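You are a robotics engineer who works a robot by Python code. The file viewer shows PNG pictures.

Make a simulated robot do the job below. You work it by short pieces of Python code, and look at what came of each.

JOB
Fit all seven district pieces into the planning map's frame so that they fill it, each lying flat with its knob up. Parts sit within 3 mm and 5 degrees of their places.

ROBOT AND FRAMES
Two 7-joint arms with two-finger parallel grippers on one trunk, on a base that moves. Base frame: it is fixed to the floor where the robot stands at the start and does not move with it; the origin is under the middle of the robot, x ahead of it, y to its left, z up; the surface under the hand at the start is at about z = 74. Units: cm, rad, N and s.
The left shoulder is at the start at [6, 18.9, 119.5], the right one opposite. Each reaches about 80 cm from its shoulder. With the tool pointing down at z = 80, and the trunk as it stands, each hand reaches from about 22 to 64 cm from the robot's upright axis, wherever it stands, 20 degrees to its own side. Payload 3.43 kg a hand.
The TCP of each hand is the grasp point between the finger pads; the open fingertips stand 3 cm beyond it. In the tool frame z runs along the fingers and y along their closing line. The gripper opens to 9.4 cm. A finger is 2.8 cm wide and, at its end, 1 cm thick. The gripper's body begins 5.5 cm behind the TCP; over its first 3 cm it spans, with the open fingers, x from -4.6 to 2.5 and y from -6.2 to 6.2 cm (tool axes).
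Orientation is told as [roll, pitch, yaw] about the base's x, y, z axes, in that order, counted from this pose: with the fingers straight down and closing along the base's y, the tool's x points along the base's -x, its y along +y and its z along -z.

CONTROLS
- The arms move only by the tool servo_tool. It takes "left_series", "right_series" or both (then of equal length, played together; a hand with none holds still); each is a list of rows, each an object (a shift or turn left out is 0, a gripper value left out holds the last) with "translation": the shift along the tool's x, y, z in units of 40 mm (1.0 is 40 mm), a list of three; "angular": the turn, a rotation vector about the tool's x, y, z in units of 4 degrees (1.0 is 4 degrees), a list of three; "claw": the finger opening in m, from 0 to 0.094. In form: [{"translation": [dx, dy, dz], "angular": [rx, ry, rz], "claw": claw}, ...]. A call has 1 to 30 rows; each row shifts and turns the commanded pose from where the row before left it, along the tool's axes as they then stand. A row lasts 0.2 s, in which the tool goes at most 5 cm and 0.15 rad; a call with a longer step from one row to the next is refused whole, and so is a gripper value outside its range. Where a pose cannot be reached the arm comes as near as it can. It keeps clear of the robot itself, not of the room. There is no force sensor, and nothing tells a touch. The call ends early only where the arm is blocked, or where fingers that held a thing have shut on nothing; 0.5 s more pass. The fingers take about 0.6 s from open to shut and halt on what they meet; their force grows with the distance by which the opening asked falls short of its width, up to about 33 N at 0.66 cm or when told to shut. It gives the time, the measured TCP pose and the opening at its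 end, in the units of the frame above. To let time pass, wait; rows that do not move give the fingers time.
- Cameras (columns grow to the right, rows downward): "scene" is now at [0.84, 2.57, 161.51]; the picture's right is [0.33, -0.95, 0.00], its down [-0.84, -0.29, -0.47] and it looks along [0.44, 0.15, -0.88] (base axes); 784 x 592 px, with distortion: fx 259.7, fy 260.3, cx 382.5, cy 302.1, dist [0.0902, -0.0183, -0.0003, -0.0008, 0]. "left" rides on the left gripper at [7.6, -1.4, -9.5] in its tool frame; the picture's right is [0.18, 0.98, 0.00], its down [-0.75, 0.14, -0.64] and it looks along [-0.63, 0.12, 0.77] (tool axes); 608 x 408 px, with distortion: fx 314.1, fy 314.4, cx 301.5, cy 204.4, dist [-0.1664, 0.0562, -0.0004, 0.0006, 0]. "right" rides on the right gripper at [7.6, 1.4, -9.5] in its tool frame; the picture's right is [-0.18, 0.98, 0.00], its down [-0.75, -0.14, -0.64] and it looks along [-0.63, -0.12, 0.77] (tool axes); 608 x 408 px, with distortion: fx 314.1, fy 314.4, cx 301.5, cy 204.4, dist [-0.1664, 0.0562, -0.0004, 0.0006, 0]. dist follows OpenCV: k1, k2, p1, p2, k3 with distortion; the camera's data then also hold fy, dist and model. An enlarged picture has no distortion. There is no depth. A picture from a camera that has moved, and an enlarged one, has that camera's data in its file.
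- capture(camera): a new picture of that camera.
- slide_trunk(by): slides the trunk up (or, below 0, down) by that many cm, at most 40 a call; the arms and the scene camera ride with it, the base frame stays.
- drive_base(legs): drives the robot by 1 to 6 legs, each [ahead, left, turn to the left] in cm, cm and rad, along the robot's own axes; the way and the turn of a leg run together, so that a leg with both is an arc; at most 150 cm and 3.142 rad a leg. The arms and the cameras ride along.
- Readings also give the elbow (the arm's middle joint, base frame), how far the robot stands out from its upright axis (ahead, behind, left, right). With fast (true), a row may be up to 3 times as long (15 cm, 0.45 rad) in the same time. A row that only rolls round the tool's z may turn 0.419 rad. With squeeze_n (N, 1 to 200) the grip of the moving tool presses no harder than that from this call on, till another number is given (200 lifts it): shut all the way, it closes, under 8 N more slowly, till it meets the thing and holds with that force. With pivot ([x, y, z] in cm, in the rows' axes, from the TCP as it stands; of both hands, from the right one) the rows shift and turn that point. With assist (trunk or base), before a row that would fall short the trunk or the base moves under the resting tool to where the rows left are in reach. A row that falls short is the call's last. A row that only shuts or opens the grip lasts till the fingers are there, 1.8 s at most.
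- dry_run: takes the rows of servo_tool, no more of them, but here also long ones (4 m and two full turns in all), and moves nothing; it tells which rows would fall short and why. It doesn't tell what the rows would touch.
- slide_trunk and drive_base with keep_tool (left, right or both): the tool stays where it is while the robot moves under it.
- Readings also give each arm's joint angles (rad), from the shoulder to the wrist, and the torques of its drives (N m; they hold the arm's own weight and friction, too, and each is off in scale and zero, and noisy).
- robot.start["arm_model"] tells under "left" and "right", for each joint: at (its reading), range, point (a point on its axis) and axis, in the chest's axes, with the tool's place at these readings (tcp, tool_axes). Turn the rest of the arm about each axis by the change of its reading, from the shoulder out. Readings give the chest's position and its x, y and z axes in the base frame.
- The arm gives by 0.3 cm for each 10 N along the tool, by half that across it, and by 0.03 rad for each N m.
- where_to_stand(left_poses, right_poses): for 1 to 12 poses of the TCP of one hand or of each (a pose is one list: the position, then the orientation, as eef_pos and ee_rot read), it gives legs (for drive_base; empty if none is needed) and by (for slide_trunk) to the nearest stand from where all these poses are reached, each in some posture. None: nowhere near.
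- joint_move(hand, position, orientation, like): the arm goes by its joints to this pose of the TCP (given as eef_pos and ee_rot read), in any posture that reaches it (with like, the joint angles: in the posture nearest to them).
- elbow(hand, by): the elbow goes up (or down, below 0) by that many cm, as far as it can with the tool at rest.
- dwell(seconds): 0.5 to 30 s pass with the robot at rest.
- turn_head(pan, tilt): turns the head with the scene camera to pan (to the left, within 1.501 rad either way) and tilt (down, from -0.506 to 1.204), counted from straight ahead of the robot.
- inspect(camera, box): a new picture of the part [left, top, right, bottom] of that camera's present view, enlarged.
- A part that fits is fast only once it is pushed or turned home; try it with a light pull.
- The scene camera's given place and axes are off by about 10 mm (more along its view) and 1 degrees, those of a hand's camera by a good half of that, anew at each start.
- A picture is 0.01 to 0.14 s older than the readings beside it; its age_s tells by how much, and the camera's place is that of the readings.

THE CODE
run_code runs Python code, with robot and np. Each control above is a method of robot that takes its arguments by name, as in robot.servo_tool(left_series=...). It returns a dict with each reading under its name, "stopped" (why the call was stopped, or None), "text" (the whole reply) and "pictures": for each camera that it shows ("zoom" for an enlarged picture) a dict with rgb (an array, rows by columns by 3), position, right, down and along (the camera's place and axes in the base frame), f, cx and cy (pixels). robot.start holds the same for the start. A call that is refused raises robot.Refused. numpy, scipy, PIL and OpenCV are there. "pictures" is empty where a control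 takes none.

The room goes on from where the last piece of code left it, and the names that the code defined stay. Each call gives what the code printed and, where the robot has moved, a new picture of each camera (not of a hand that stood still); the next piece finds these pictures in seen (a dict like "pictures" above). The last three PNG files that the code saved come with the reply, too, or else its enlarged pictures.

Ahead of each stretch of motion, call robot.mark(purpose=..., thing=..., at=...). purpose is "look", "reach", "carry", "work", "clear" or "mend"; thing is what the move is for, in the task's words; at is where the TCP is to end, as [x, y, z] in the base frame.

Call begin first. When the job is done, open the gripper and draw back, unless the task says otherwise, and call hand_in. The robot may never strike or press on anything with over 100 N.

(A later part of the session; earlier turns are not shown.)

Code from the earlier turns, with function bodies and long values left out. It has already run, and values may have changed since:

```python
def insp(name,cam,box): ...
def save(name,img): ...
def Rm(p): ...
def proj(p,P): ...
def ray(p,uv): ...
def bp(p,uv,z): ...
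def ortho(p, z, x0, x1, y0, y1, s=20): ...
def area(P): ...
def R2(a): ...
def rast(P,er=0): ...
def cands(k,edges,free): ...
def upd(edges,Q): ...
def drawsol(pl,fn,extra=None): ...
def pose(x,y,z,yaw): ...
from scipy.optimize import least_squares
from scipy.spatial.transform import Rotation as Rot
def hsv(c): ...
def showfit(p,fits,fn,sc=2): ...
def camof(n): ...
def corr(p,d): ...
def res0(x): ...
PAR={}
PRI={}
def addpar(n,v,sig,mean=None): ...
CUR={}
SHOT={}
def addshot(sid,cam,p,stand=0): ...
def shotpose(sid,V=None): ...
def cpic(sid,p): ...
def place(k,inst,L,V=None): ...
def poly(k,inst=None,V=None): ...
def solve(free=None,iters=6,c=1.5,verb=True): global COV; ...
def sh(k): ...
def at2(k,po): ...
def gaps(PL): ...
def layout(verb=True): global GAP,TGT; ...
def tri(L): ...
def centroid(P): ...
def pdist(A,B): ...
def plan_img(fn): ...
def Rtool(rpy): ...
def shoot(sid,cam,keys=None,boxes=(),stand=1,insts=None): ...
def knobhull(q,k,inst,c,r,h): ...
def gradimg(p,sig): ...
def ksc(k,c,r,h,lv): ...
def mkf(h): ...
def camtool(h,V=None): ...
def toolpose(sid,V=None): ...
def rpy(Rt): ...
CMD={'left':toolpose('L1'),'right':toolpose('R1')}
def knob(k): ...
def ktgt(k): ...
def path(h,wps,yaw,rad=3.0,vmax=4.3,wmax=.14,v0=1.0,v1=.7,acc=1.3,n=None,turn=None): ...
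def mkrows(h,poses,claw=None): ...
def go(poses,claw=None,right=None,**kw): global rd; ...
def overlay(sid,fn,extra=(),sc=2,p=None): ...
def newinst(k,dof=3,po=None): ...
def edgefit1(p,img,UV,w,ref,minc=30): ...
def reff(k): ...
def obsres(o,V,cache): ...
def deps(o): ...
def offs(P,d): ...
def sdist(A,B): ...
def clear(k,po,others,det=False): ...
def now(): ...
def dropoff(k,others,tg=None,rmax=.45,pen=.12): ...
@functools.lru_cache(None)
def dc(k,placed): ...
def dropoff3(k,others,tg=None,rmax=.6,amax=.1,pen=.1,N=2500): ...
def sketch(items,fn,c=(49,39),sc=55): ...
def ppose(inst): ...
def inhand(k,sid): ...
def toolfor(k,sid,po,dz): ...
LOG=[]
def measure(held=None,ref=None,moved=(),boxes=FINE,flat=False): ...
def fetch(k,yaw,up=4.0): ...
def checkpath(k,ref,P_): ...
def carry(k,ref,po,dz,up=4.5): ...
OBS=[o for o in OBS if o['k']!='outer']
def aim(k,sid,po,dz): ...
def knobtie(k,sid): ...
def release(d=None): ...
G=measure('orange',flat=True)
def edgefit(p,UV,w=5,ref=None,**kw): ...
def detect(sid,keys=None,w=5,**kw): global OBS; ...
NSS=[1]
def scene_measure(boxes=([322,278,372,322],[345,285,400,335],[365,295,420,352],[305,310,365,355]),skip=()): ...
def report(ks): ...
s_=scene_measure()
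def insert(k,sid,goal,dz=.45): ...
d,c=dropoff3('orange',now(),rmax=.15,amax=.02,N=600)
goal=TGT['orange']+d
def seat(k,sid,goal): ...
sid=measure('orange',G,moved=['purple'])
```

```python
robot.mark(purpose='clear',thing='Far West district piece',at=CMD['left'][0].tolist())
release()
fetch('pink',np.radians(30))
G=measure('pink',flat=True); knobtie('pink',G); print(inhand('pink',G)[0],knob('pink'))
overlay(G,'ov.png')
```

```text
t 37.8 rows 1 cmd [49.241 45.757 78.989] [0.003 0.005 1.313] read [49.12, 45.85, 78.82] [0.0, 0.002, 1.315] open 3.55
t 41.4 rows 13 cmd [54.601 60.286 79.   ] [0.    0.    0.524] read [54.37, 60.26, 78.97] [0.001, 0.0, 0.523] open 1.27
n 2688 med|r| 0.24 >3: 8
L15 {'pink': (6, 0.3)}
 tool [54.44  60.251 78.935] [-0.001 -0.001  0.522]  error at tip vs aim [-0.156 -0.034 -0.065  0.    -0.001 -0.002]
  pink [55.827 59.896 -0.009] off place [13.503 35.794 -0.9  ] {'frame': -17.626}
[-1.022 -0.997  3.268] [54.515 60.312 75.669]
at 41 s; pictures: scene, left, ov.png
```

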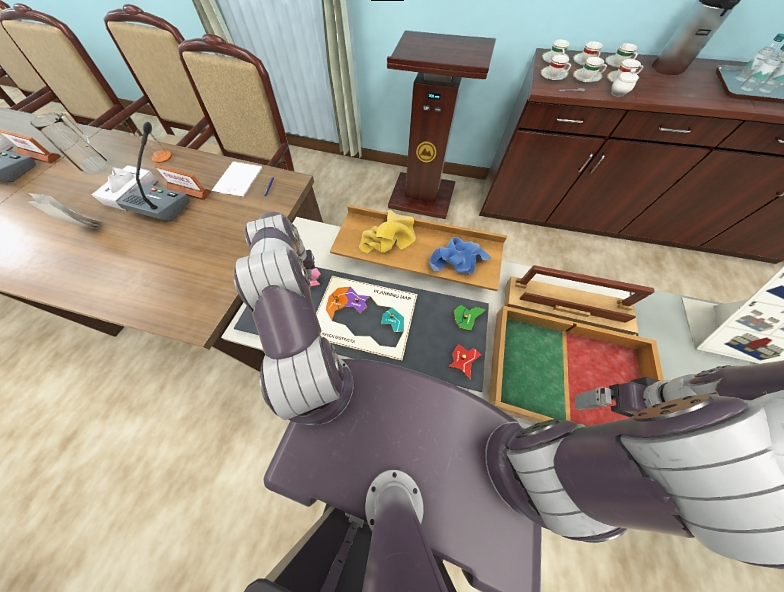

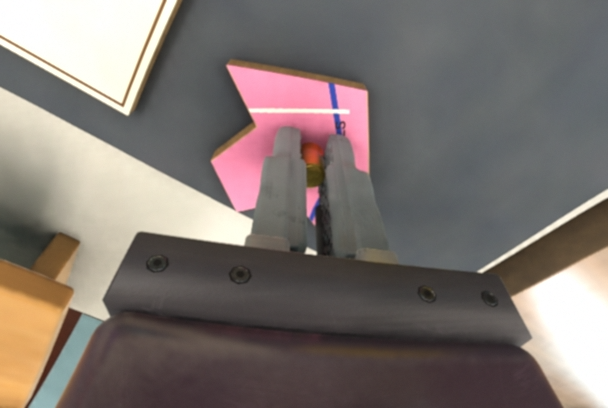

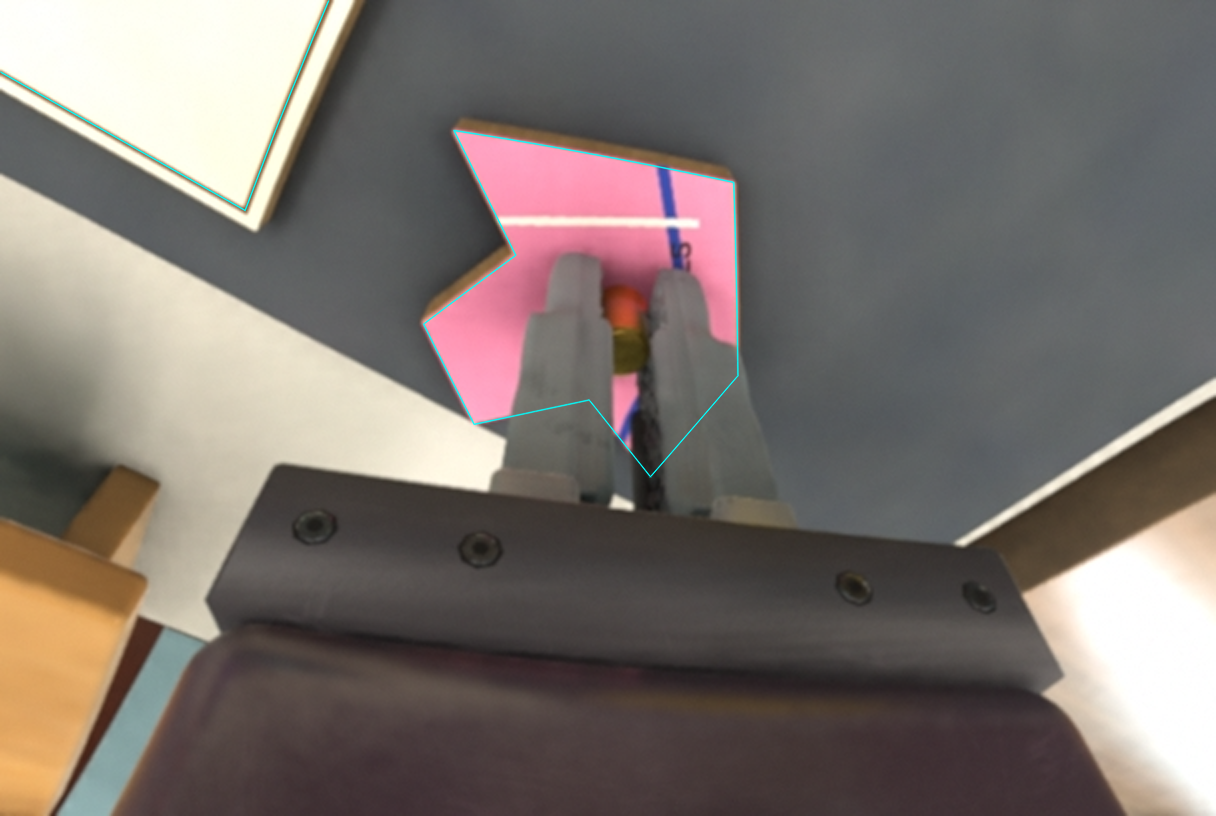

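```python
def detect0(sid,keys=None,w=5):
    global OBS
    s=SHOT[sid]; keys=keys or list(s['insts']); OBS=[o for o in OBS if not(o['sid']==sid and o['k'] in keys)]; cnt={}
    for k in keys:
        inst=s['insts'][k]; P=poly(k,inst); E=[];X=[];Wt=[];PI=[]
        for pi,p in enumerate(s['pics']):
            q=cpic(sid,p)
            if ((P-q['position'])@q['along']).min()<2:
                fits=[]
                for i in range(len(P)):
                    a,b=P[i],P[(i+1)%len(P)]; da,db=[(v-q['position'])@q['along'] for v in(a,b)]
                    if max(da,db)<5: continue
                    if da<3: a=a+(b-a)*(3-da)/(db-da)
                    elif db<3: b=b+(a-b)*(3-db)/(da-db)
                    t=(b-a)/np.linalg.norm(b-a); c=(a+b)/2+np.array([-t[1],t[0],0])*1.5
                    fits+=[(i,)+f[1:] for f in edgefit(p,proj(q,np.array([a,b,c])),w=w,ref=reff(k)) if f[0]==0]
            else:
                uv=proj(q,P)
                if (uv.max(0)<0).any() or (uv.min(0)>p['rgb'].shape[1::-1]).any(): continue
                fits=edgefit(p,uv,w=w,ref=reff(k))
            for i,a,b,n,rms in fits:
                t=(b-a)/np.linalg.norm(b-a); e=P[(i+1)%len(P)]-P[i]; e/=np.linalg.norm(e)
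                for u in(a,b):
                    E.append(i); X.append([(u[0]-p['cx'])/p['f'],(u[1]-p['cy'])/p['f'],1]); PI.append(pi)
                    dW=bp(q,u+[t[1],-t[0]],P[i,2])-bp(q,u,P[i,2]); cmpx=abs(dW[0]*e[1]-dW[1]*e[0])
                    Wt.append(p['f']/np.hypot(0.5,0.005/cmpx))
        if E: OBS.append(dict(sid=sid,k=k,inst=inst,E=np.array(E),X=np.array(X),W=np.array(Wt),PI=np.array(PI))); cnt[k]=len(set(E))
    return cnt
for w in (14,7,5): c_=detect(G,w=w); solve(['sn_'+G,'po_'+CUR['pink']],verb=False)
print(c_)
def moved(ks):
    for k in ks: newinst(k,3); PRI['po_'+CUR[k]]=(PAR['po_'+CUR[k]].copy(),np.array([.1,.1,.02]))
moved(['orange','purple']); scene_measure(); report(['teal','purple','orange']); CMD['left']=toolpose(G)
carry('pink',G,TGT['pink'],1.45)
sid=measure('pink',G); scene_measure(); report(['teal','pink']); overlay(sid,'ov.png')
d,c=dropoff3('pink',now(),rmax=.15,amax=.02,N=600); print(d,c)
```

```text
{'pink': 6}
n 2780 med|r| 0.25 >3: 8
S3 {'hole': (12, 0.4), 'teal': (7, 0.5), 'purple': (10, 0.5), 'pink': (4, 0.2), 'orange': (9, 0.5), 'outer': (4, 0.3)}
  teal [] off place [0.006 0.002 0.003] {'frame': 0.063}
  purple [] off place [-0.053 -0.019 -0.004] {'frame': 0.099, 'orange': 0.086}
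  orange [] off place [0.011 0.028 0.004] {'frame': 0.036, 'purple': 0.086}
rows 17 nearest knob (1.45, 'orange', 4.5)
t 45.8 rows 17 cmd [41.181 23.234 80.387] [-0.001 -0.002  1.421] read [41.25, 23.08, 80.52] [-0.003, -0.005, 1.418] open 1.27
n 2864 med|r| 0.24 >3: 8
L16 {'hole': (5, 0.4), 'teal': (4, 0.3), 'pink': (6, 0.2), 'outer': (3, 0.2)}
 tool [41.374 22.974 80.453] [-0.001 -0.005  1.416]  error at tip vs aim [ 0.195 -0.247  0.066  0.003 -0.001 -0.006]
 in-hand change [-0.007 -0.001  0.01 ] [ 0.001 -0.001  0.001]
  pink [42.538 23.848  0.884  1.506  0.004 -0.002] off place [ 0.217 -0.261 -0.007] {'frame': -0.257, 'teal': -0.254}
n 2906 med|r| 0.24 >3: 8
S4 {'hole': (7, 0.5), 'teal': (1, 0.4), 'purple': (5, 0.3), 'pink': (5, 0.5), 'outer': (3, 0.7)}
  teal [] off place [0.007 0.015 0.004] {'frame': 0.062, 'pink': -0.257}
  pink [ 1.516  0.004 -0.001] off place [ 0.22  -0.266 -0.006] {'frame': -0.259, 'teal': -0.257}
[0.009 0.014 0.005] {'frame': 0.079, 'teal': 0.08}
at 46 s; pictures: scene, left, ov.png
```

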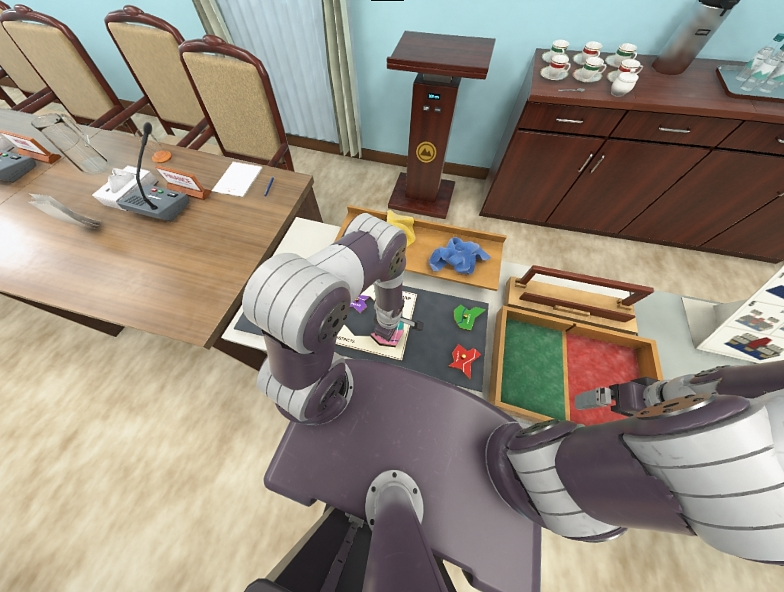

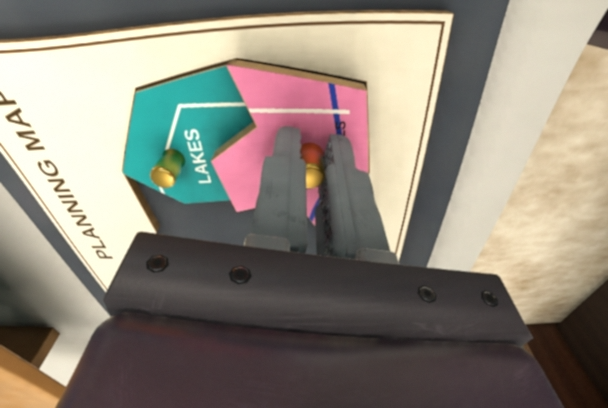

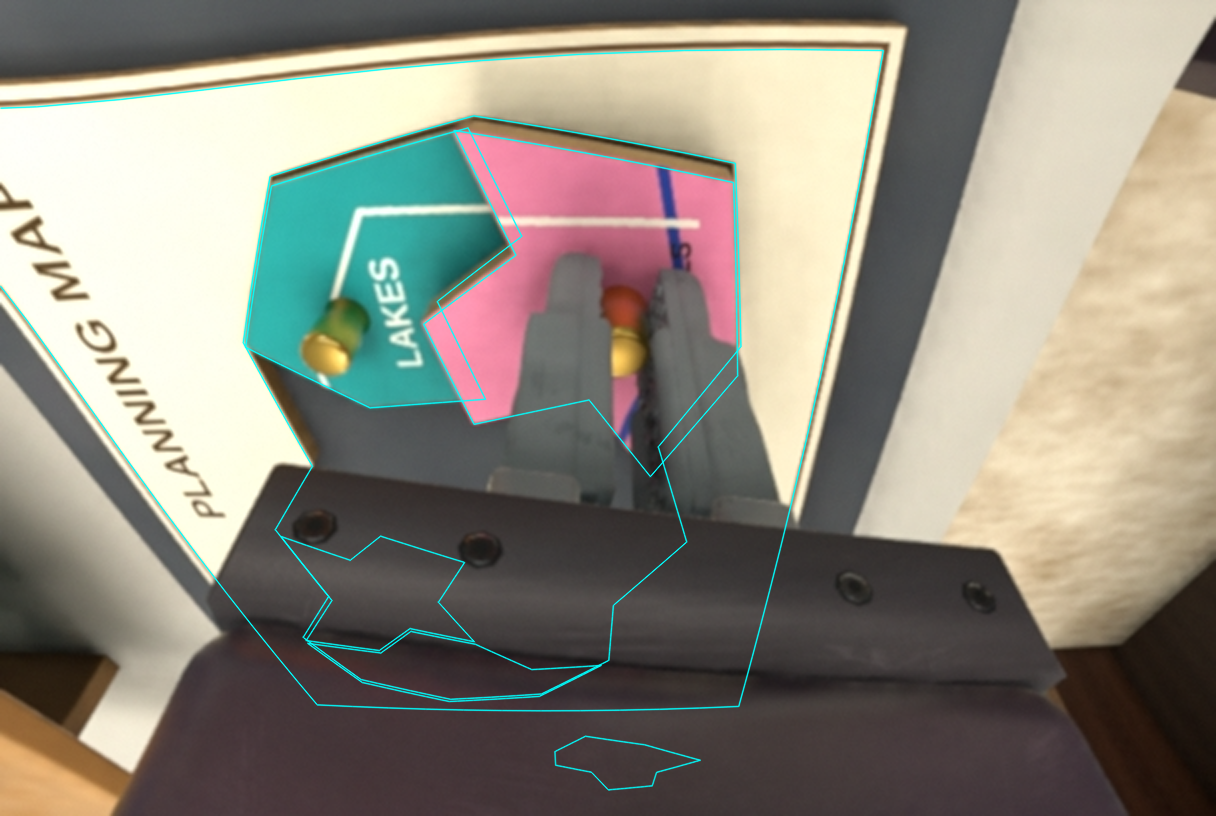

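```python
def lineup(k,sid,goal,dz=1.13):
    CMD['left']=toolpose(sid); z0=PAR['po_'+SHOT[sid]['insts'][k]][3]
    go([aim(k,sid,goal,z) for z in ((z0+dz)/2,dz)])
goal=TGT['pink']+d*.5
lineup('pink',sid,goal)
sid=measure('pink',G); overlay(sid,'ov.png',sc=1)
```

```text
t 46.6 rows 2 cmd [41.168 23.236 80.069] [-0.001 -0.005  1.424] read [41.06, 23.26, 79.99] [0.0, -0.005, 1.426] open 1.27
n 2988 med|r| 0.24 >3: 8
L17 {'hole': (4, 0.2), 'teal': (5, 0.3), 'pink': (6, 0.2), 'outer': (3, 0.1)}
 tool [41.176 23.341 80.024] [ 0.    -0.005  1.425]  error at tip vs aim [ 0.004  0.106 -0.046  0.     0.001  0.001]
 in-hand change [-0.007 -0.002  0.008] [ 0.    -0.001  0.001]
  pink [42.325 24.212  0.894  1.085  0.005  0.   ] off place [0.012 0.102 0.003] {'frame': 0.042, 'teal': 0.049}
at 47 s; pictures: scene, left, ov.png
```

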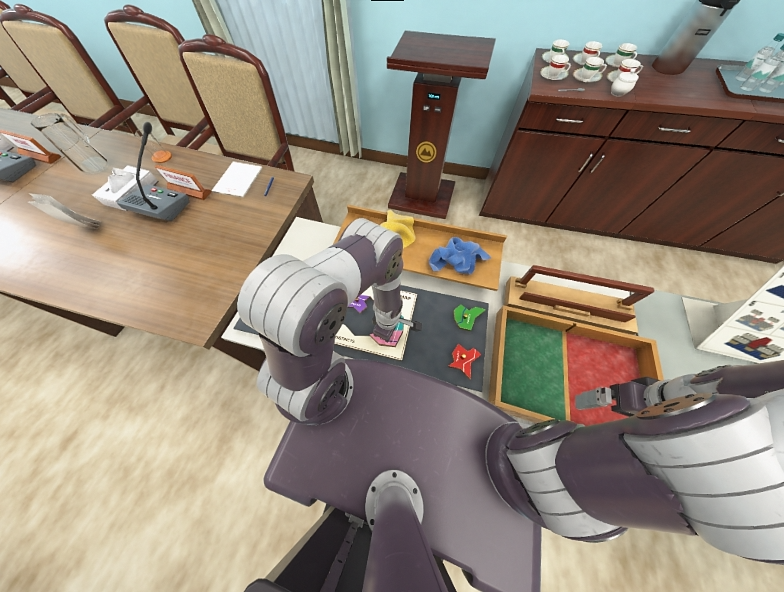

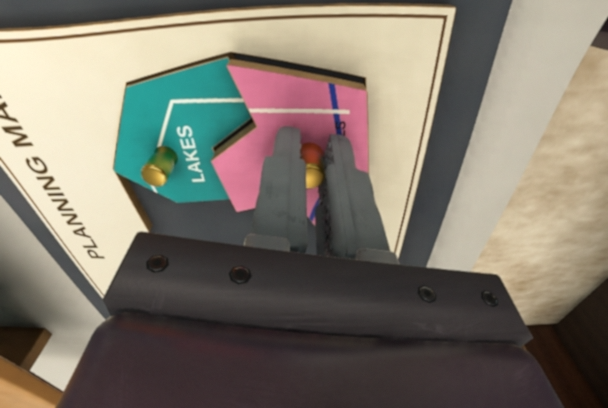

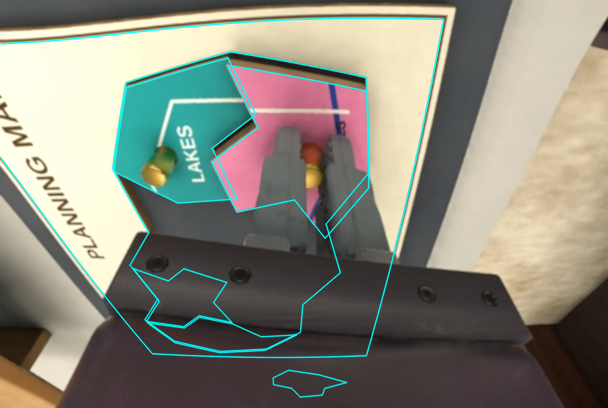

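```python
cur=PAR['po_'+CUR['pink']][:3]; goal=TGT['pink']+[0,.035,.003]
go([aim('pink',sid,cur+(goal-cur)*f,z) for f,z in ((.5,.9),(.8,.65),(1,.35),(1,.1))])
sid=measure('pink',G,moved=['teal']); overlay(sid,'ov.png',sc=1)
```

```text
t 47.7 rows 4 cmd [41.164 23.275 79.038] [ 0.    -0.005  1.425] read [41.04, 23.39, 79.01] [-0.002, -0.005, 1.425] open 1.27
n 3090 med|r| 0.24 >3: 8
L18 {'hole': (4, 0.4), 'teal': (7, 0.3), 'pink': (6, 0.2), 'outer': (3, 0.2)}
 tool [41.137 23.374 79.075] [-0.001 -0.005  1.425]  error at tip vs aim [-0.022  0.098  0.037 -0.    -0.001 -0.   ]
 in-hand change [-0.007 -0.002  0.011] [-0.001 -0.001  0.001]
  teal [47.585 23.7   -2.645] off place [0.012 0.02  0.004] {'frame': 0.056, 'pink': 0.078}
  pink [42.291 24.238  0.894  0.141  0.005 -0.   ] off place [-0.02   0.127  0.003] {'frame': 0.003, 'teal': 0.078}
at 48 s; pictures: scene, left, ov.png
```

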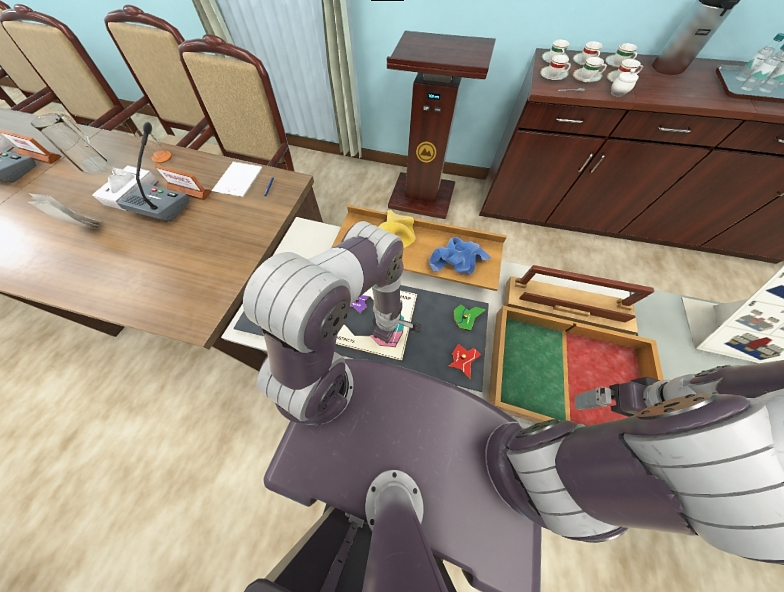

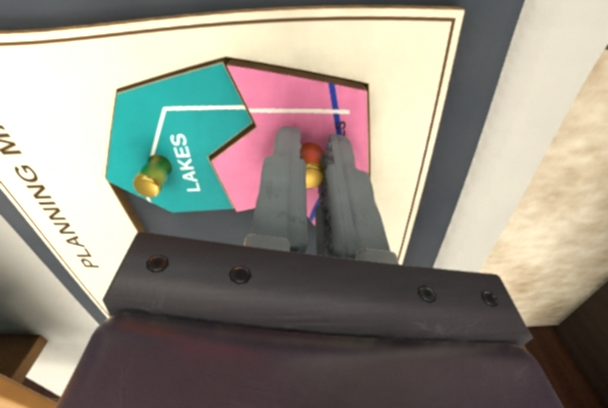

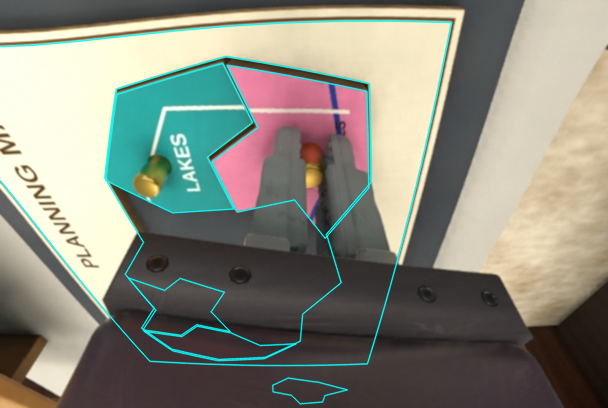

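```python
goal=TGT['pink']+[0,-.02,.002]
go([aim('pink',sid,goal,z) for z in (.08,-.01)])
sid=measure('pink',G,moved=['teal']); overlay(sid,'ov.png',sc=1)
for k in ['red','green','yellow']: print(k,dropoff3(k,now(),rmax=.15,amax=.02,N=600))
```

```text
t 48.4 rows 2 cmd [41.157 23.228 78.924] [-0.001 -0.005  1.424] read [41.06, 23.18, 78.88] [0.0, -0.005, 1.426] open 1.27
n 3194 med|r| 0.23 >3: 8
L19 {'hole': (4, 0.3), 'teal': (7, 0.3), 'pink': (6, 0.2), 'outer': (3, 0.2)}
 tool [41.098 23.294 78.914] [ 0.    -0.005  1.425]  error at tip vs aim [-0.063  0.067 -0.01   0.     0.001  0.001]
 in-hand change [-0.007 -0.002  0.009] [-0.    -0.001  0.001]
  teal [47.585 23.701 -2.645] off place [0.014 0.021 0.004] {'frame': 0.056, 'pink': 0.142}
  pink [42.248 24.155  0.894 -0.022  0.005  0.   ] off place [-0.061  0.042  0.003] {'frame': 0.005, 'teal': 0.142}
red (array([-0.012, -0.017,  0.   ]), {'frame': 0.076, 'teal': 0.062, 'purple': 0.061, 'pink': 0.21})
green (array([-0.016,  0.006, -0.004]), {'frame': 0.05, 'purple': 0.05, 'orange': 0.065})
yellow (array([0.055, 0.133, 0.014]), {'frame': 0.099, 'teal': 0.222, 'purple': 0.098, 'pink': 0.098})
at 48 s; pictures: scene, ov.png
```

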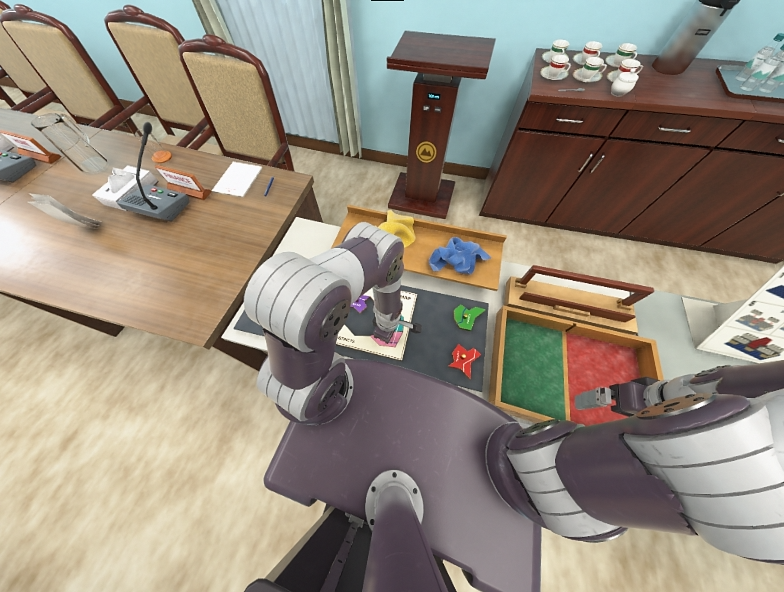

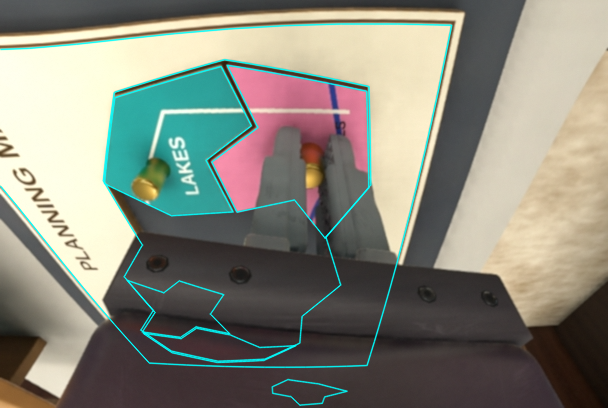

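```python
robot.mark(purpose='clear',thing='Tea Hills district piece',at=CMD['left'][0].tolist())
release()
fetch('green',np.radians(80))
G=measure('green',flat=True); knobtie('green',G); print(inhand('green',G)[0],knob('green'))
moved(['pink']); s_=scene_measure(); report(['teal','purple','orange','pink']); CMD['left']=toolpose(G)
overlay(G,'ov.png',sc=1); overlay(s_,'ov2.png',sc=1,p=SHOT[s_]['pics'][0])
```

```text
t 48.9 rows 1 cmd [41.098 23.294 78.914] [ 0.    -0.005  1.425] read [41.1, 23.2, 78.84] [0.0, -0.005, 1.426] open 3.6
t 52.7 rows 16 cmd [56.918 -0.008 79.   ] [0.    0.    1.396] read [56.89, -0.02, 78.98] [0.002, 0.004, 1.402] open 1.28
n 3246 med|r| 0.23 >3: 8
L20 {'red': (6, 0.3), 'green': (9, 0.3)}
 tool [56.986  0.024 78.956] [0.001 0.006 1.4  ]  error at tip vs aim [ 0.062  0.008 -0.044 -0.006  0.002  0.004]
  green [58.275 -0.816 -0.013] off place [ 14.543 -39.987   1.479] {'frame': -29.46}
[ 0.589 -1.415  3.257] [56.965 -0.005 75.702]
n 3276 med|r| 0.23 >3: 10
S5 {'hole': (3, 0.2), 'pink': (2, 0.0), 'yellow': (2, 0.5), 'orange': (4, 0.3), 'outer': (4, 4.6)}
  teal [] off place [0.014 0.021 0.004] {'frame': 0.055, 'pink': 0.156}
  purple [] off place [-0.055 -0.018 -0.004] {'frame': 0.099, 'orange': 0.082}
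  orange [] off place [0.015 0.023 0.004] {'frame': 0.044, 'purple': 0.082}
  pink [] off place [-0.065  0.003  0.003] {'frame': 0.02, 'teal': 0.156}
at 53 s; pictures: scene, left, ov.png, ov2.png
```

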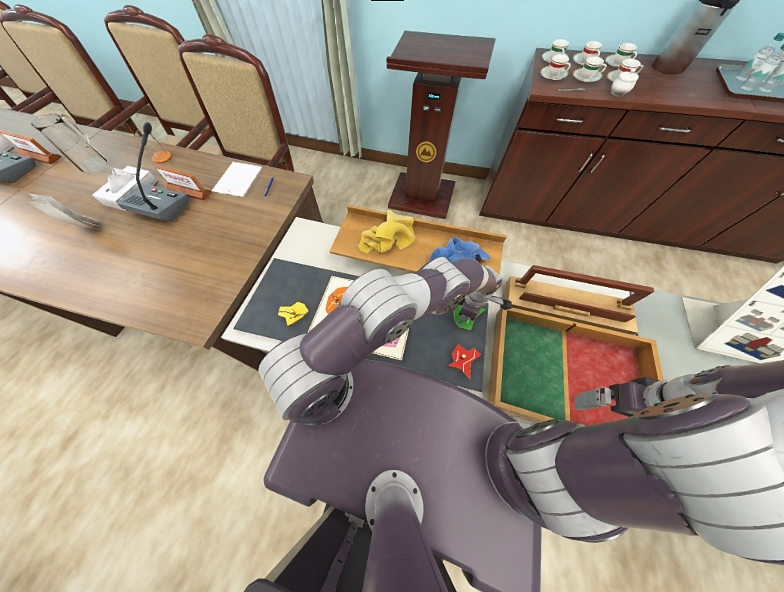

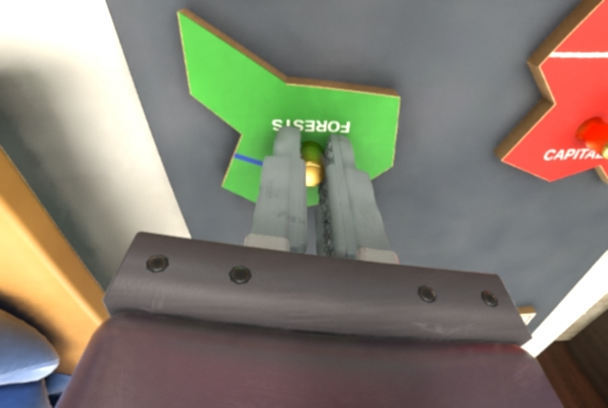

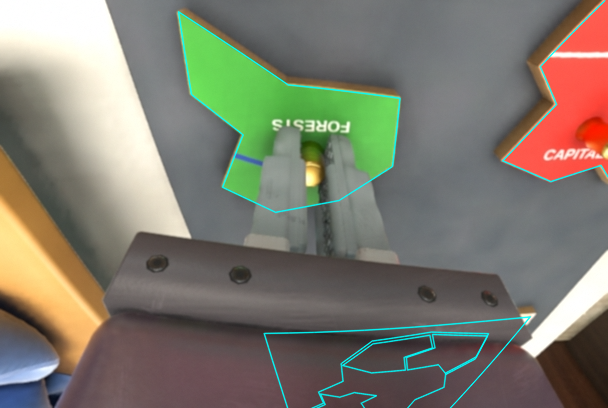

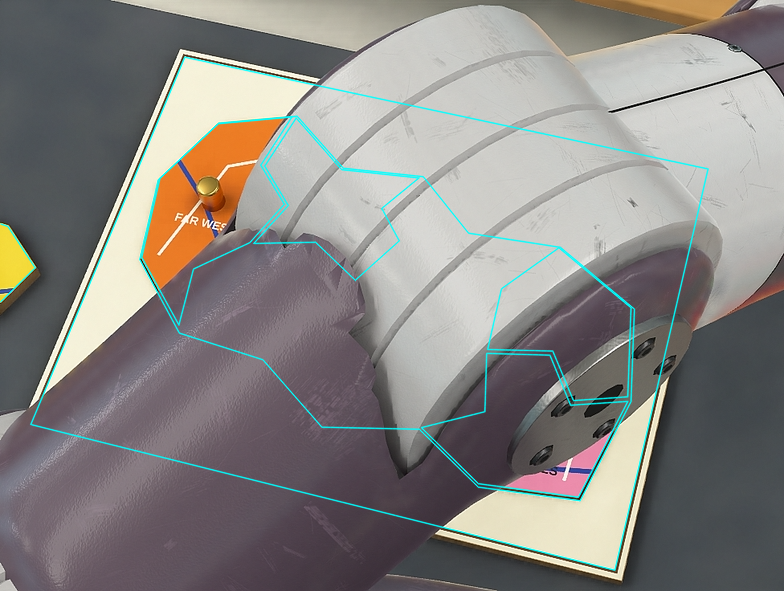

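```python
carry('green',G,TGT['green'],1.45)
sid=measure('green',G); report(['purple','orange']); overlay(sid,'ov.png')
d,c=dropoff3('green',now(),rmax=.15,amax=.02,N=600); print(d,c)
```

```text
rows 18 nearest knob (1.45, 'teal', 4.5)
t 56.7 rows 18 cmd [44.45  40.533 80.406] [ 0.001  0.006 -0.079] read [44.21, 40.51, 80.52] [0.005, 0.01, -0.075] open 1.28
n 3390 med|r| 0.23 >3: 10
L21 {'hole': (6, 0.3), 'teal': (4, 0.6), 'purple': (4, 0.3), 'pink': (5, 0.1), 'yellow': (4, 0.4), 'green': (9, 0.3), 'orange': (3, 0.9), 'outer': (2, 0.3)}
 tool [44.347 40.607 80.541] [ 0.005  0.009 -0.077]  error at tip vs aim [-0.113  0.093  0.135  0.005  0.003  0.001]
 in-hand change [-0.007  0.005  0.002] [0.002 0.002 0.001]
  green [43.632 39.251 -1.491  1.577  0.003  0.004] off place [-0.106  0.093  0.001] {'frame': -0.08, 'purple': 0.122, 'orange': -0.011}
  purple [] off place [-0.054 -0.004 -0.003] {'frame': 0.11, 'green': 0.122, 'orange': 0.1}
  orange [] off place [-0.016  0.03   0.003] {'frame': 0.049, 'purple': 0.1, 'green': -0.011}
[-0.021 -0.    -0.002] {'frame': 0.046, 'purple': 0.046, 'orange': 0.091}
at 57 s; pictures: scene, left, ov.png
```

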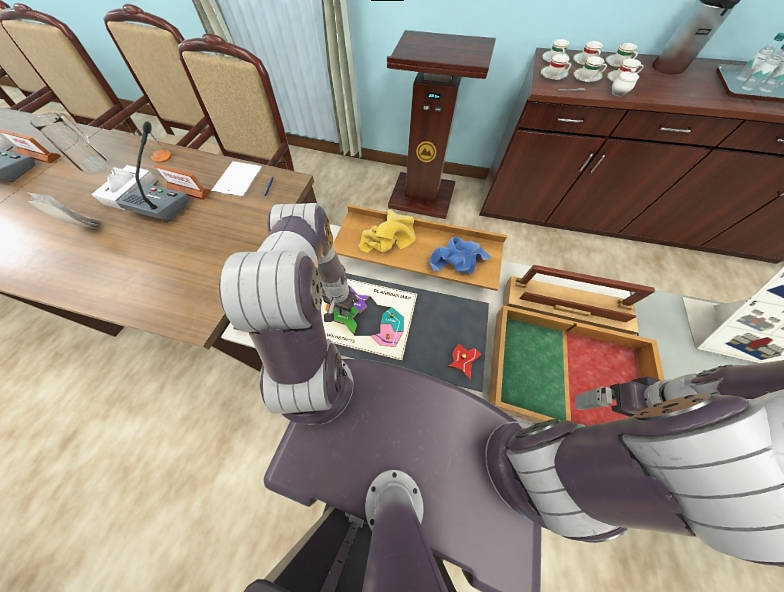

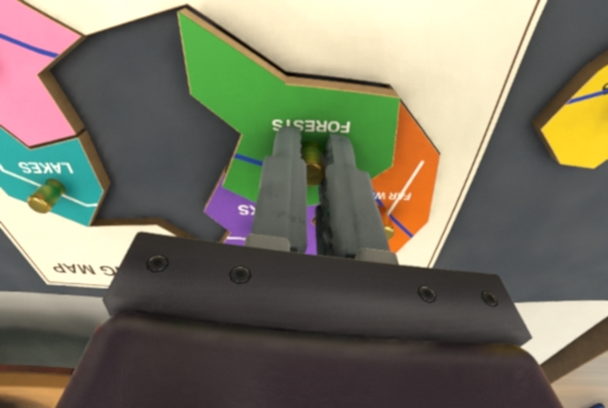

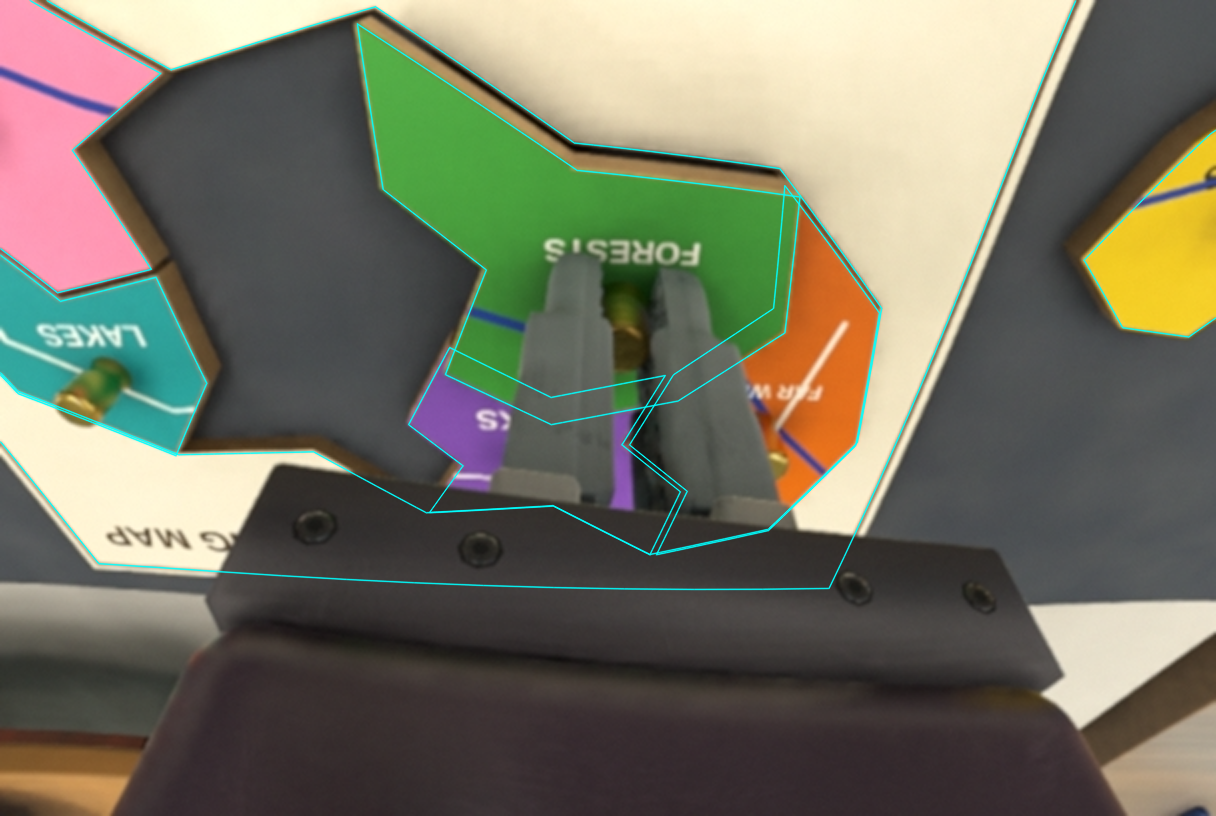

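```python
goal=TGT['green']+d+[-.015,0,0]
lineup('green',sid,goal,1.12)
sid=measure('green',G); overlay(sid,'ov.png',sc=1)
```

```text
t 57.6 rows 2 cmd [44.421 40.512 80.084] [ 0.005  0.009 -0.08 ] read [44.47, 40.47, 80.05] [0.005, 0.008, -0.075] open 1.28
n 3502 med|r| 0.23 >3: 10
L22 {'hole': (6, 0.9), 'teal': (4, 0.4), 'purple': (2, 0.2), 'pink': (5, 0.1), 'yellow': (3, 0.3), 'green': (9, 0.2), 'orange': (3, 0.6), 'outer': (2, 0.3)}
 tool [44.496 40.467 80.071] [ 0.006  0.008 -0.077]  error at tip vs aim [ 0.08  -0.043 -0.013  0.001 -0.001  0.003]
 in-hand change [-0.007  0.005  0.002] [0.002 0.001 0.001]
  green [43.785 39.113 -1.491  1.105  0.004  0.003] off place [ 0.052 -0.047  0.001] {'frame': 0.132, 'purple': -0.036, 'orange': 0.115}
at 58 s; pictures: scene, left, ov.png
```

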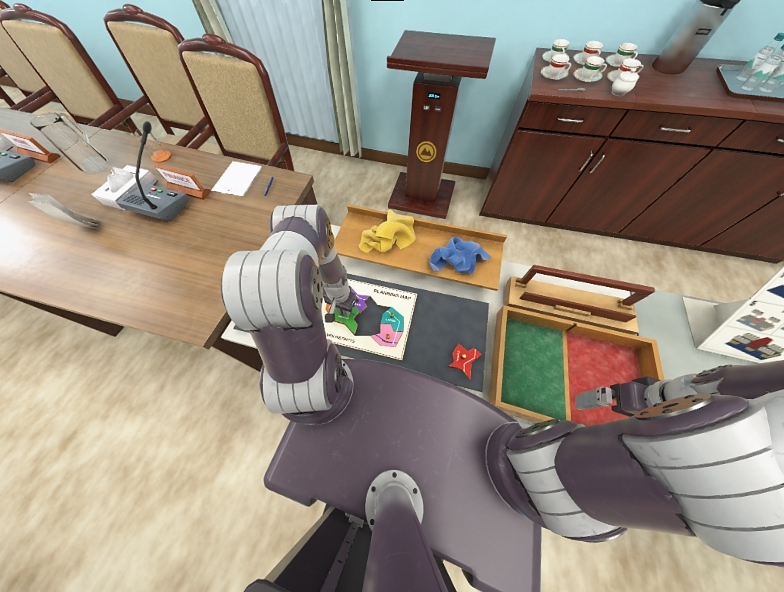

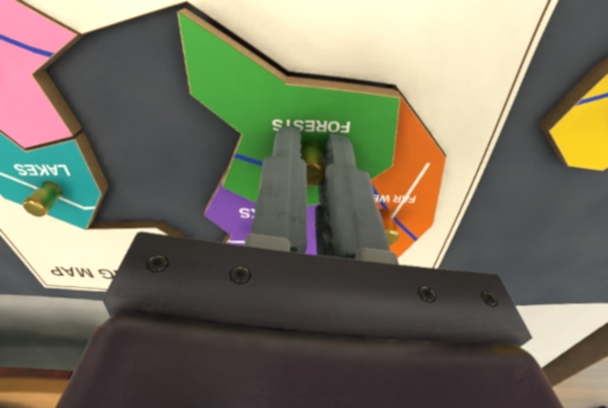

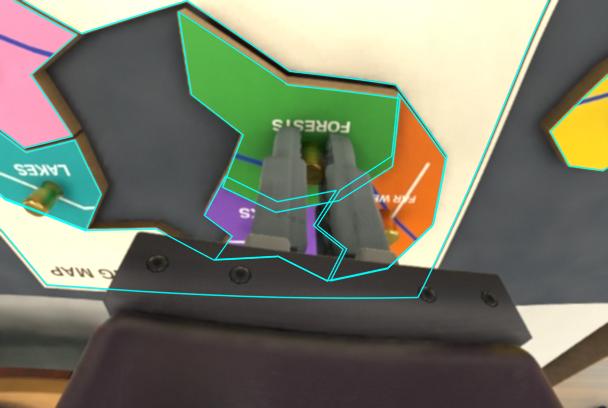

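```python
def T4(p,R): T=np.eye(4); T[:3,:3]=R; T[:3,3]=p; return T
def chain(x):
    T=T4(*LOG[0][2])@T4(x[:3],Rot.from_rotvec(x[3:]).as_matrix()); out=[T]
    for a,b in zip(LOG,LOG[1:]): T=T@np.linalg.inv(T4(*a[2]))@T4(*b[1]); out.append(T)
    return out
def errs(x):
    return np.array([np.r_[toolpose(l[0])[0]-T[:3,3],Rot.from_matrix(toolpose(l[0])[1]@T[:3,:3].T).as_rotvec()*10] for l,T in zip(LOG,chain(x))])
s=least_squares(lambda x:errs(x).ravel(),np.zeros(6)); E_=errs(s.x); C_=chain(s.x)
for i,l in enumerate(LOG): print(l[0],'move',(C_[i][:3,3]-C_[i-1][:3,3]).round(2) if i else '','err',E_[i],rpy(C_[i][:3,:3])[:2],l[4])
```

```text
L4 move  err [ 0.015  0.031  0.034 -0.043  0.017 -0.059] [0.004 0.003] [0.134, 0.574, 1.159, 1.358, 0.003, 0.056, -0.138]
L5 move [ 0.46 10.45 -0.12] err [ 0.098  0.017 -0.023  0.     0.042 -0.05 ] [ 0.001 -0.004] [0.459, 0.656, 1.072, 1.269, -0.019, 0.145, 0.349]
L6 move [  4.   -18.31   0.32] err [ 0.086  0.061 -0.073 -0.016 -0.005 -0.039] [0.01  0.001] [-0.122, 0.663, 1.033, 1.285, 0.019, 0.147, -1.758]
L7 move [ 0.22 -0.53 -0.25] err [ 0.112  0.084 -0.004 -0.013 -0.014 -0.018] [0.01  0.001] [-0.136, 0.681, 1.026, 1.271, 0.016, 0.152, -1.742]
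L8 move [-4.8   8.32 -0.01] err [ 0.127  0.119 -0.067 -0.027 -0.038  0.001] [-0.002  0.   ] [0.133, 0.543, 1.208, 1.325, 0.028, 0.065, -1.901]
L9 move [6.42 5.98 0.28] err [-0.086  0.048  0.078  0.003 -0.015 -0.023] [0.    0.003] [0.272, 0.705, 1.026, 1.147, -0.01, 0.26, -1.267]
L10 move [ 0.73  0.04 -0.42] err [-0.034  0.055  0.072 -0.004 -0.024 -0.052] [0.    0.003] [0.267, 0.738, 1.005, 1.117, -0.007, 0.281, -1.265]
L11 move [ -2.16 -28.71   0.08] err [-0.073  0.138  0.     0.019 -0.025 -0.049] [-0.003  0.001] [-0.52, 0.771, 0.984, 1.054, -0.007, 0.333, -0.78]
L12 move [-0.04 35.72  1.35] err [ 0.014  0.027 -0.171 -0.012 -0.013 -0.001] [0.003 0.004] [0.471, 0.719, 0.97, 1.152, 0.012, 0.304, 0.834]
L13 move [ 0.08  0.13 -0.73] err [ 0.028 -0.012 -0.003 -0.003 -0.01  -0.041] [0.003 0.004] [0.473, 0.742, 0.967, 1.138, 0.01, 0.298, 0.824]
L14 move [-0.    0.04 -0.64] err [ 0.018  0.015  0.068 -0.005  0.002  0.017] [0.003 0.004] [0.473, 0.766, 0.963, 1.121, 0.009, 0.295, 0.834]
L15 move [ 5.38 14.52  0.02] err [-0.095  0.019 -0.003 -0.004 -0.009  0.001] [ 0.    -0.001] [0.686, 1.203, 0.557, 0.696, 0.002, 0.684, -0.161]
L16 move [-13.25 -37.02   1.45] err [ 0.033 -0.273  0.064  0.031 -0.02  -0.057] [ 0.001 -0.002] [-0.225, 0.372, 1.354, 1.358, -0.072, 0.056, 1.717]
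L17 move [-0.21  0.26 -0.38] err [ 0.045 -0.179  0.018  0.034 -0.011 -0.049] [ 0.001 -0.002] [-0.218, 0.342, 1.428, 1.295, -0.059, 0.075, 1.705]
L18 move [-0.01 -0.07 -0.99] err [ 0.026 -0.083  0.063  0.03  -0.022 -0.052] [ 0.001 -0.002] [-0.216, 0.384, 1.436, 1.26, -0.07, 0.059, 1.714]
L19 move [ 0.02 -0.15 -0.15] err [-0.025 -0.023  0.056  0.028 -0.008 -0.043] [ 0.001 -0.002] [-0.222, 0.387, 1.436, 1.255, -0.07, 0.061, 1.719]
L20 move [ 15.92 -23.23   0.14] err [-0.074 -0.059 -0.05  -0.029  0.003 -0.009] [0.001 0.003] [-0.609, 1.192, 0.654, 0.55, 0.009, 0.742, 2.005]
L21 move [-12.57  40.5    1.56] err [-0.146  0.031 -0.022  0.022  0.033  0.006] [0.003 0.006] [0.387, 0.445, 1.302, 1.189, -0.038, 0.213, -0.422]
L22 move [ 0.07 -0.1  -0.46] err [-0.069 -0.013 -0.036  0.028  0.019  0.034] [0.003 0.006] [0.38, 0.463, 1.302, 1.176, -0.04, 0.208, -0.417]
at 58 s; pictures: none, as the robot has not moved
```

```python
def relax():
    s=least_squares(lambda x:errs(x).ravel(),np.zeros(6)); e=errs(s.x)[-1]; print('standing error',e); return np.array([-.35*e[0],-.35*e[1],0])
goal=TGT['green']+[-.025,0,-.001]-relax()
go([aim('green',sid,goal,z) for z in (1.08,.95,.75,.5)])
sid=measure('green',G,moved=['purple','orange']); overlay(sid,'ov.png',sc=1)
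```

```text
standing error [-0.069 -0.013 -0.036  0.028  0.019  0.034]
t 58.8 rows 4 cmd [44.398 40.508 79.467] [ 0.006  0.008 -0.079] read [44.45, 40.55, 79.44] [0.004, 0.01, -0.084] open 1.28
n 3616 med|r| 0.23 >3: 12
L23 {'hole': (6, 1.2), 'teal': (4, 0.3), 'purple': (2, 0.0), 'pink': (5, 0.1), 'yellow': (3, 0.3), 'green': (9, 0.2), 'orange': (3, 0.4), 'outer': (2, 0.2)}
 tool [44.42  40.497 79.491] [ 0.005  0.01  -0.085]  error at tip vs aim [ 0.014 -0.014  0.024 -0.001  0.002 -0.005]
 in-hand change [-0.007  0.005  0.003] [0.002 0.002 0.001]
  purple [51.308 39.119  0.733] off place [-0.042 -0.012 -0.004] {'frame': 0.09, 'green': 0.067, 'orange': 0.119}
  orange [48.953 45.226  2.613] off place [-0.026  0.025  0.004] {'frame': 0.043, 'purple': 0.119, 'green': 0.088}
  green [43.693 39.146 -1.498  0.524  0.003  0.005] off place [-0.039 -0.017 -0.007] {'frame': 0.015, 'purple': 0.067, 'orange': 0.088}
at 59 s; pictures: scene, left, ov.png
```

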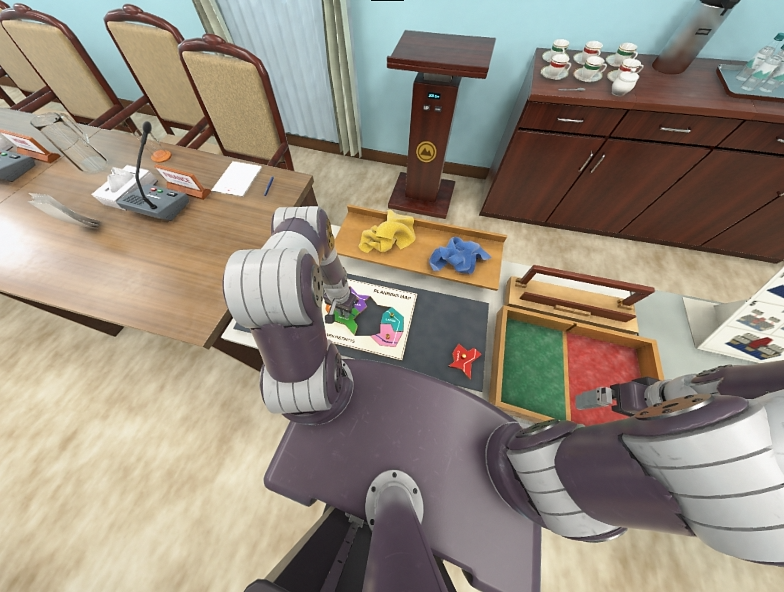

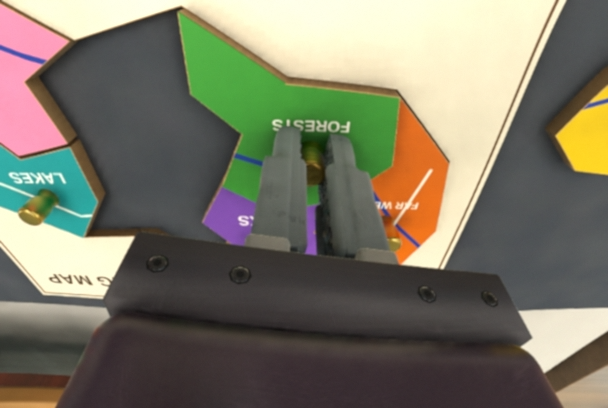

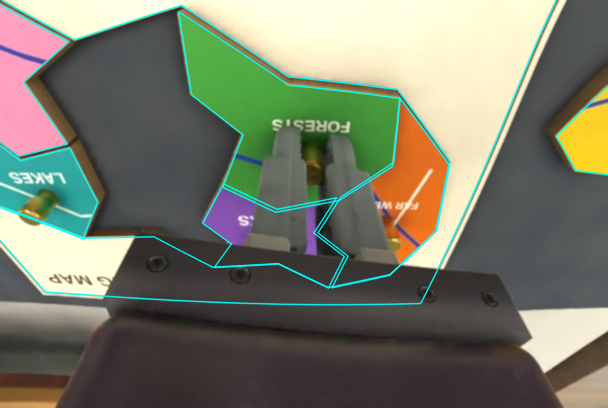

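```python
seat('green',sid,TGT['green']+[-.01,.02,-.005]-relax())
sid=measure('green',G,moved=['purple','orange']); overlay(sid,'ov.png',sc=1)
for k in ['red','yellow']: print(k,dropoff3(k,now(),rmax=.15,amax=.02,N=600))
```

```text
standing error [-0.045 -0.023 -0.013  0.019  0.035 -0.021]
t 59.6 rows 3 cmd [44.431 40.528 78.947] [ 0.005  0.01  -0.083] read [44.49, 40.53, 78.98] [0.006, 0.007, -0.082] open 1.28
n 3742 med|r| 0.22 >3: 12
L24 {'hole': (6, 0.6), 'teal': (4, 0.2), 'purple': (4, 0.1), 'pink': (5, 0.2), 'yellow': (3, 0.3), 'green': (9, 0.2), 'orange': (5, 0.6), 'outer': (1, 0.2)}
 tool [44.398 40.561 79.005] [ 0.005  0.008 -0.083]  error at tip vs aim [-0.025  0.032  0.058 -0.    -0.002  0.   ]
 in-hand change [-0.009  0.004  0.   ] [ 0.002 -0.     0.   ]
  purple [51.304 39.122  0.733] off place [-0.046 -0.009 -0.004] {'frame': 0.095, 'green': 0.096, 'orange': 0.109}
  orange [48.955 45.227  2.614] off place [-0.022  0.026  0.005] {'frame': 0.041, 'purple': 0.109, 'green': 0.024}
  green [43.685 39.206 -1.495  0.041  0.002  0.001] off place [-0.047  0.042 -0.004] {'frame': -0.003, 'purple': 0.096, 'orange': 0.024}
red (array([-0.012, -0.014,  0.   ]), {'frame': 0.073, 'teal': 0.066, 'purple': 0.065, 'pink': 0.255, 'green': 0.216})
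yellow (array([ 0.018, -0.02 , -0.004]), {'frame': 0.072, 'teal': 0.111, 'purple': 0.073, 'pink': 0.073, 'green': 0.128})
at 60 s; pictures: scene, left, ov.png
```

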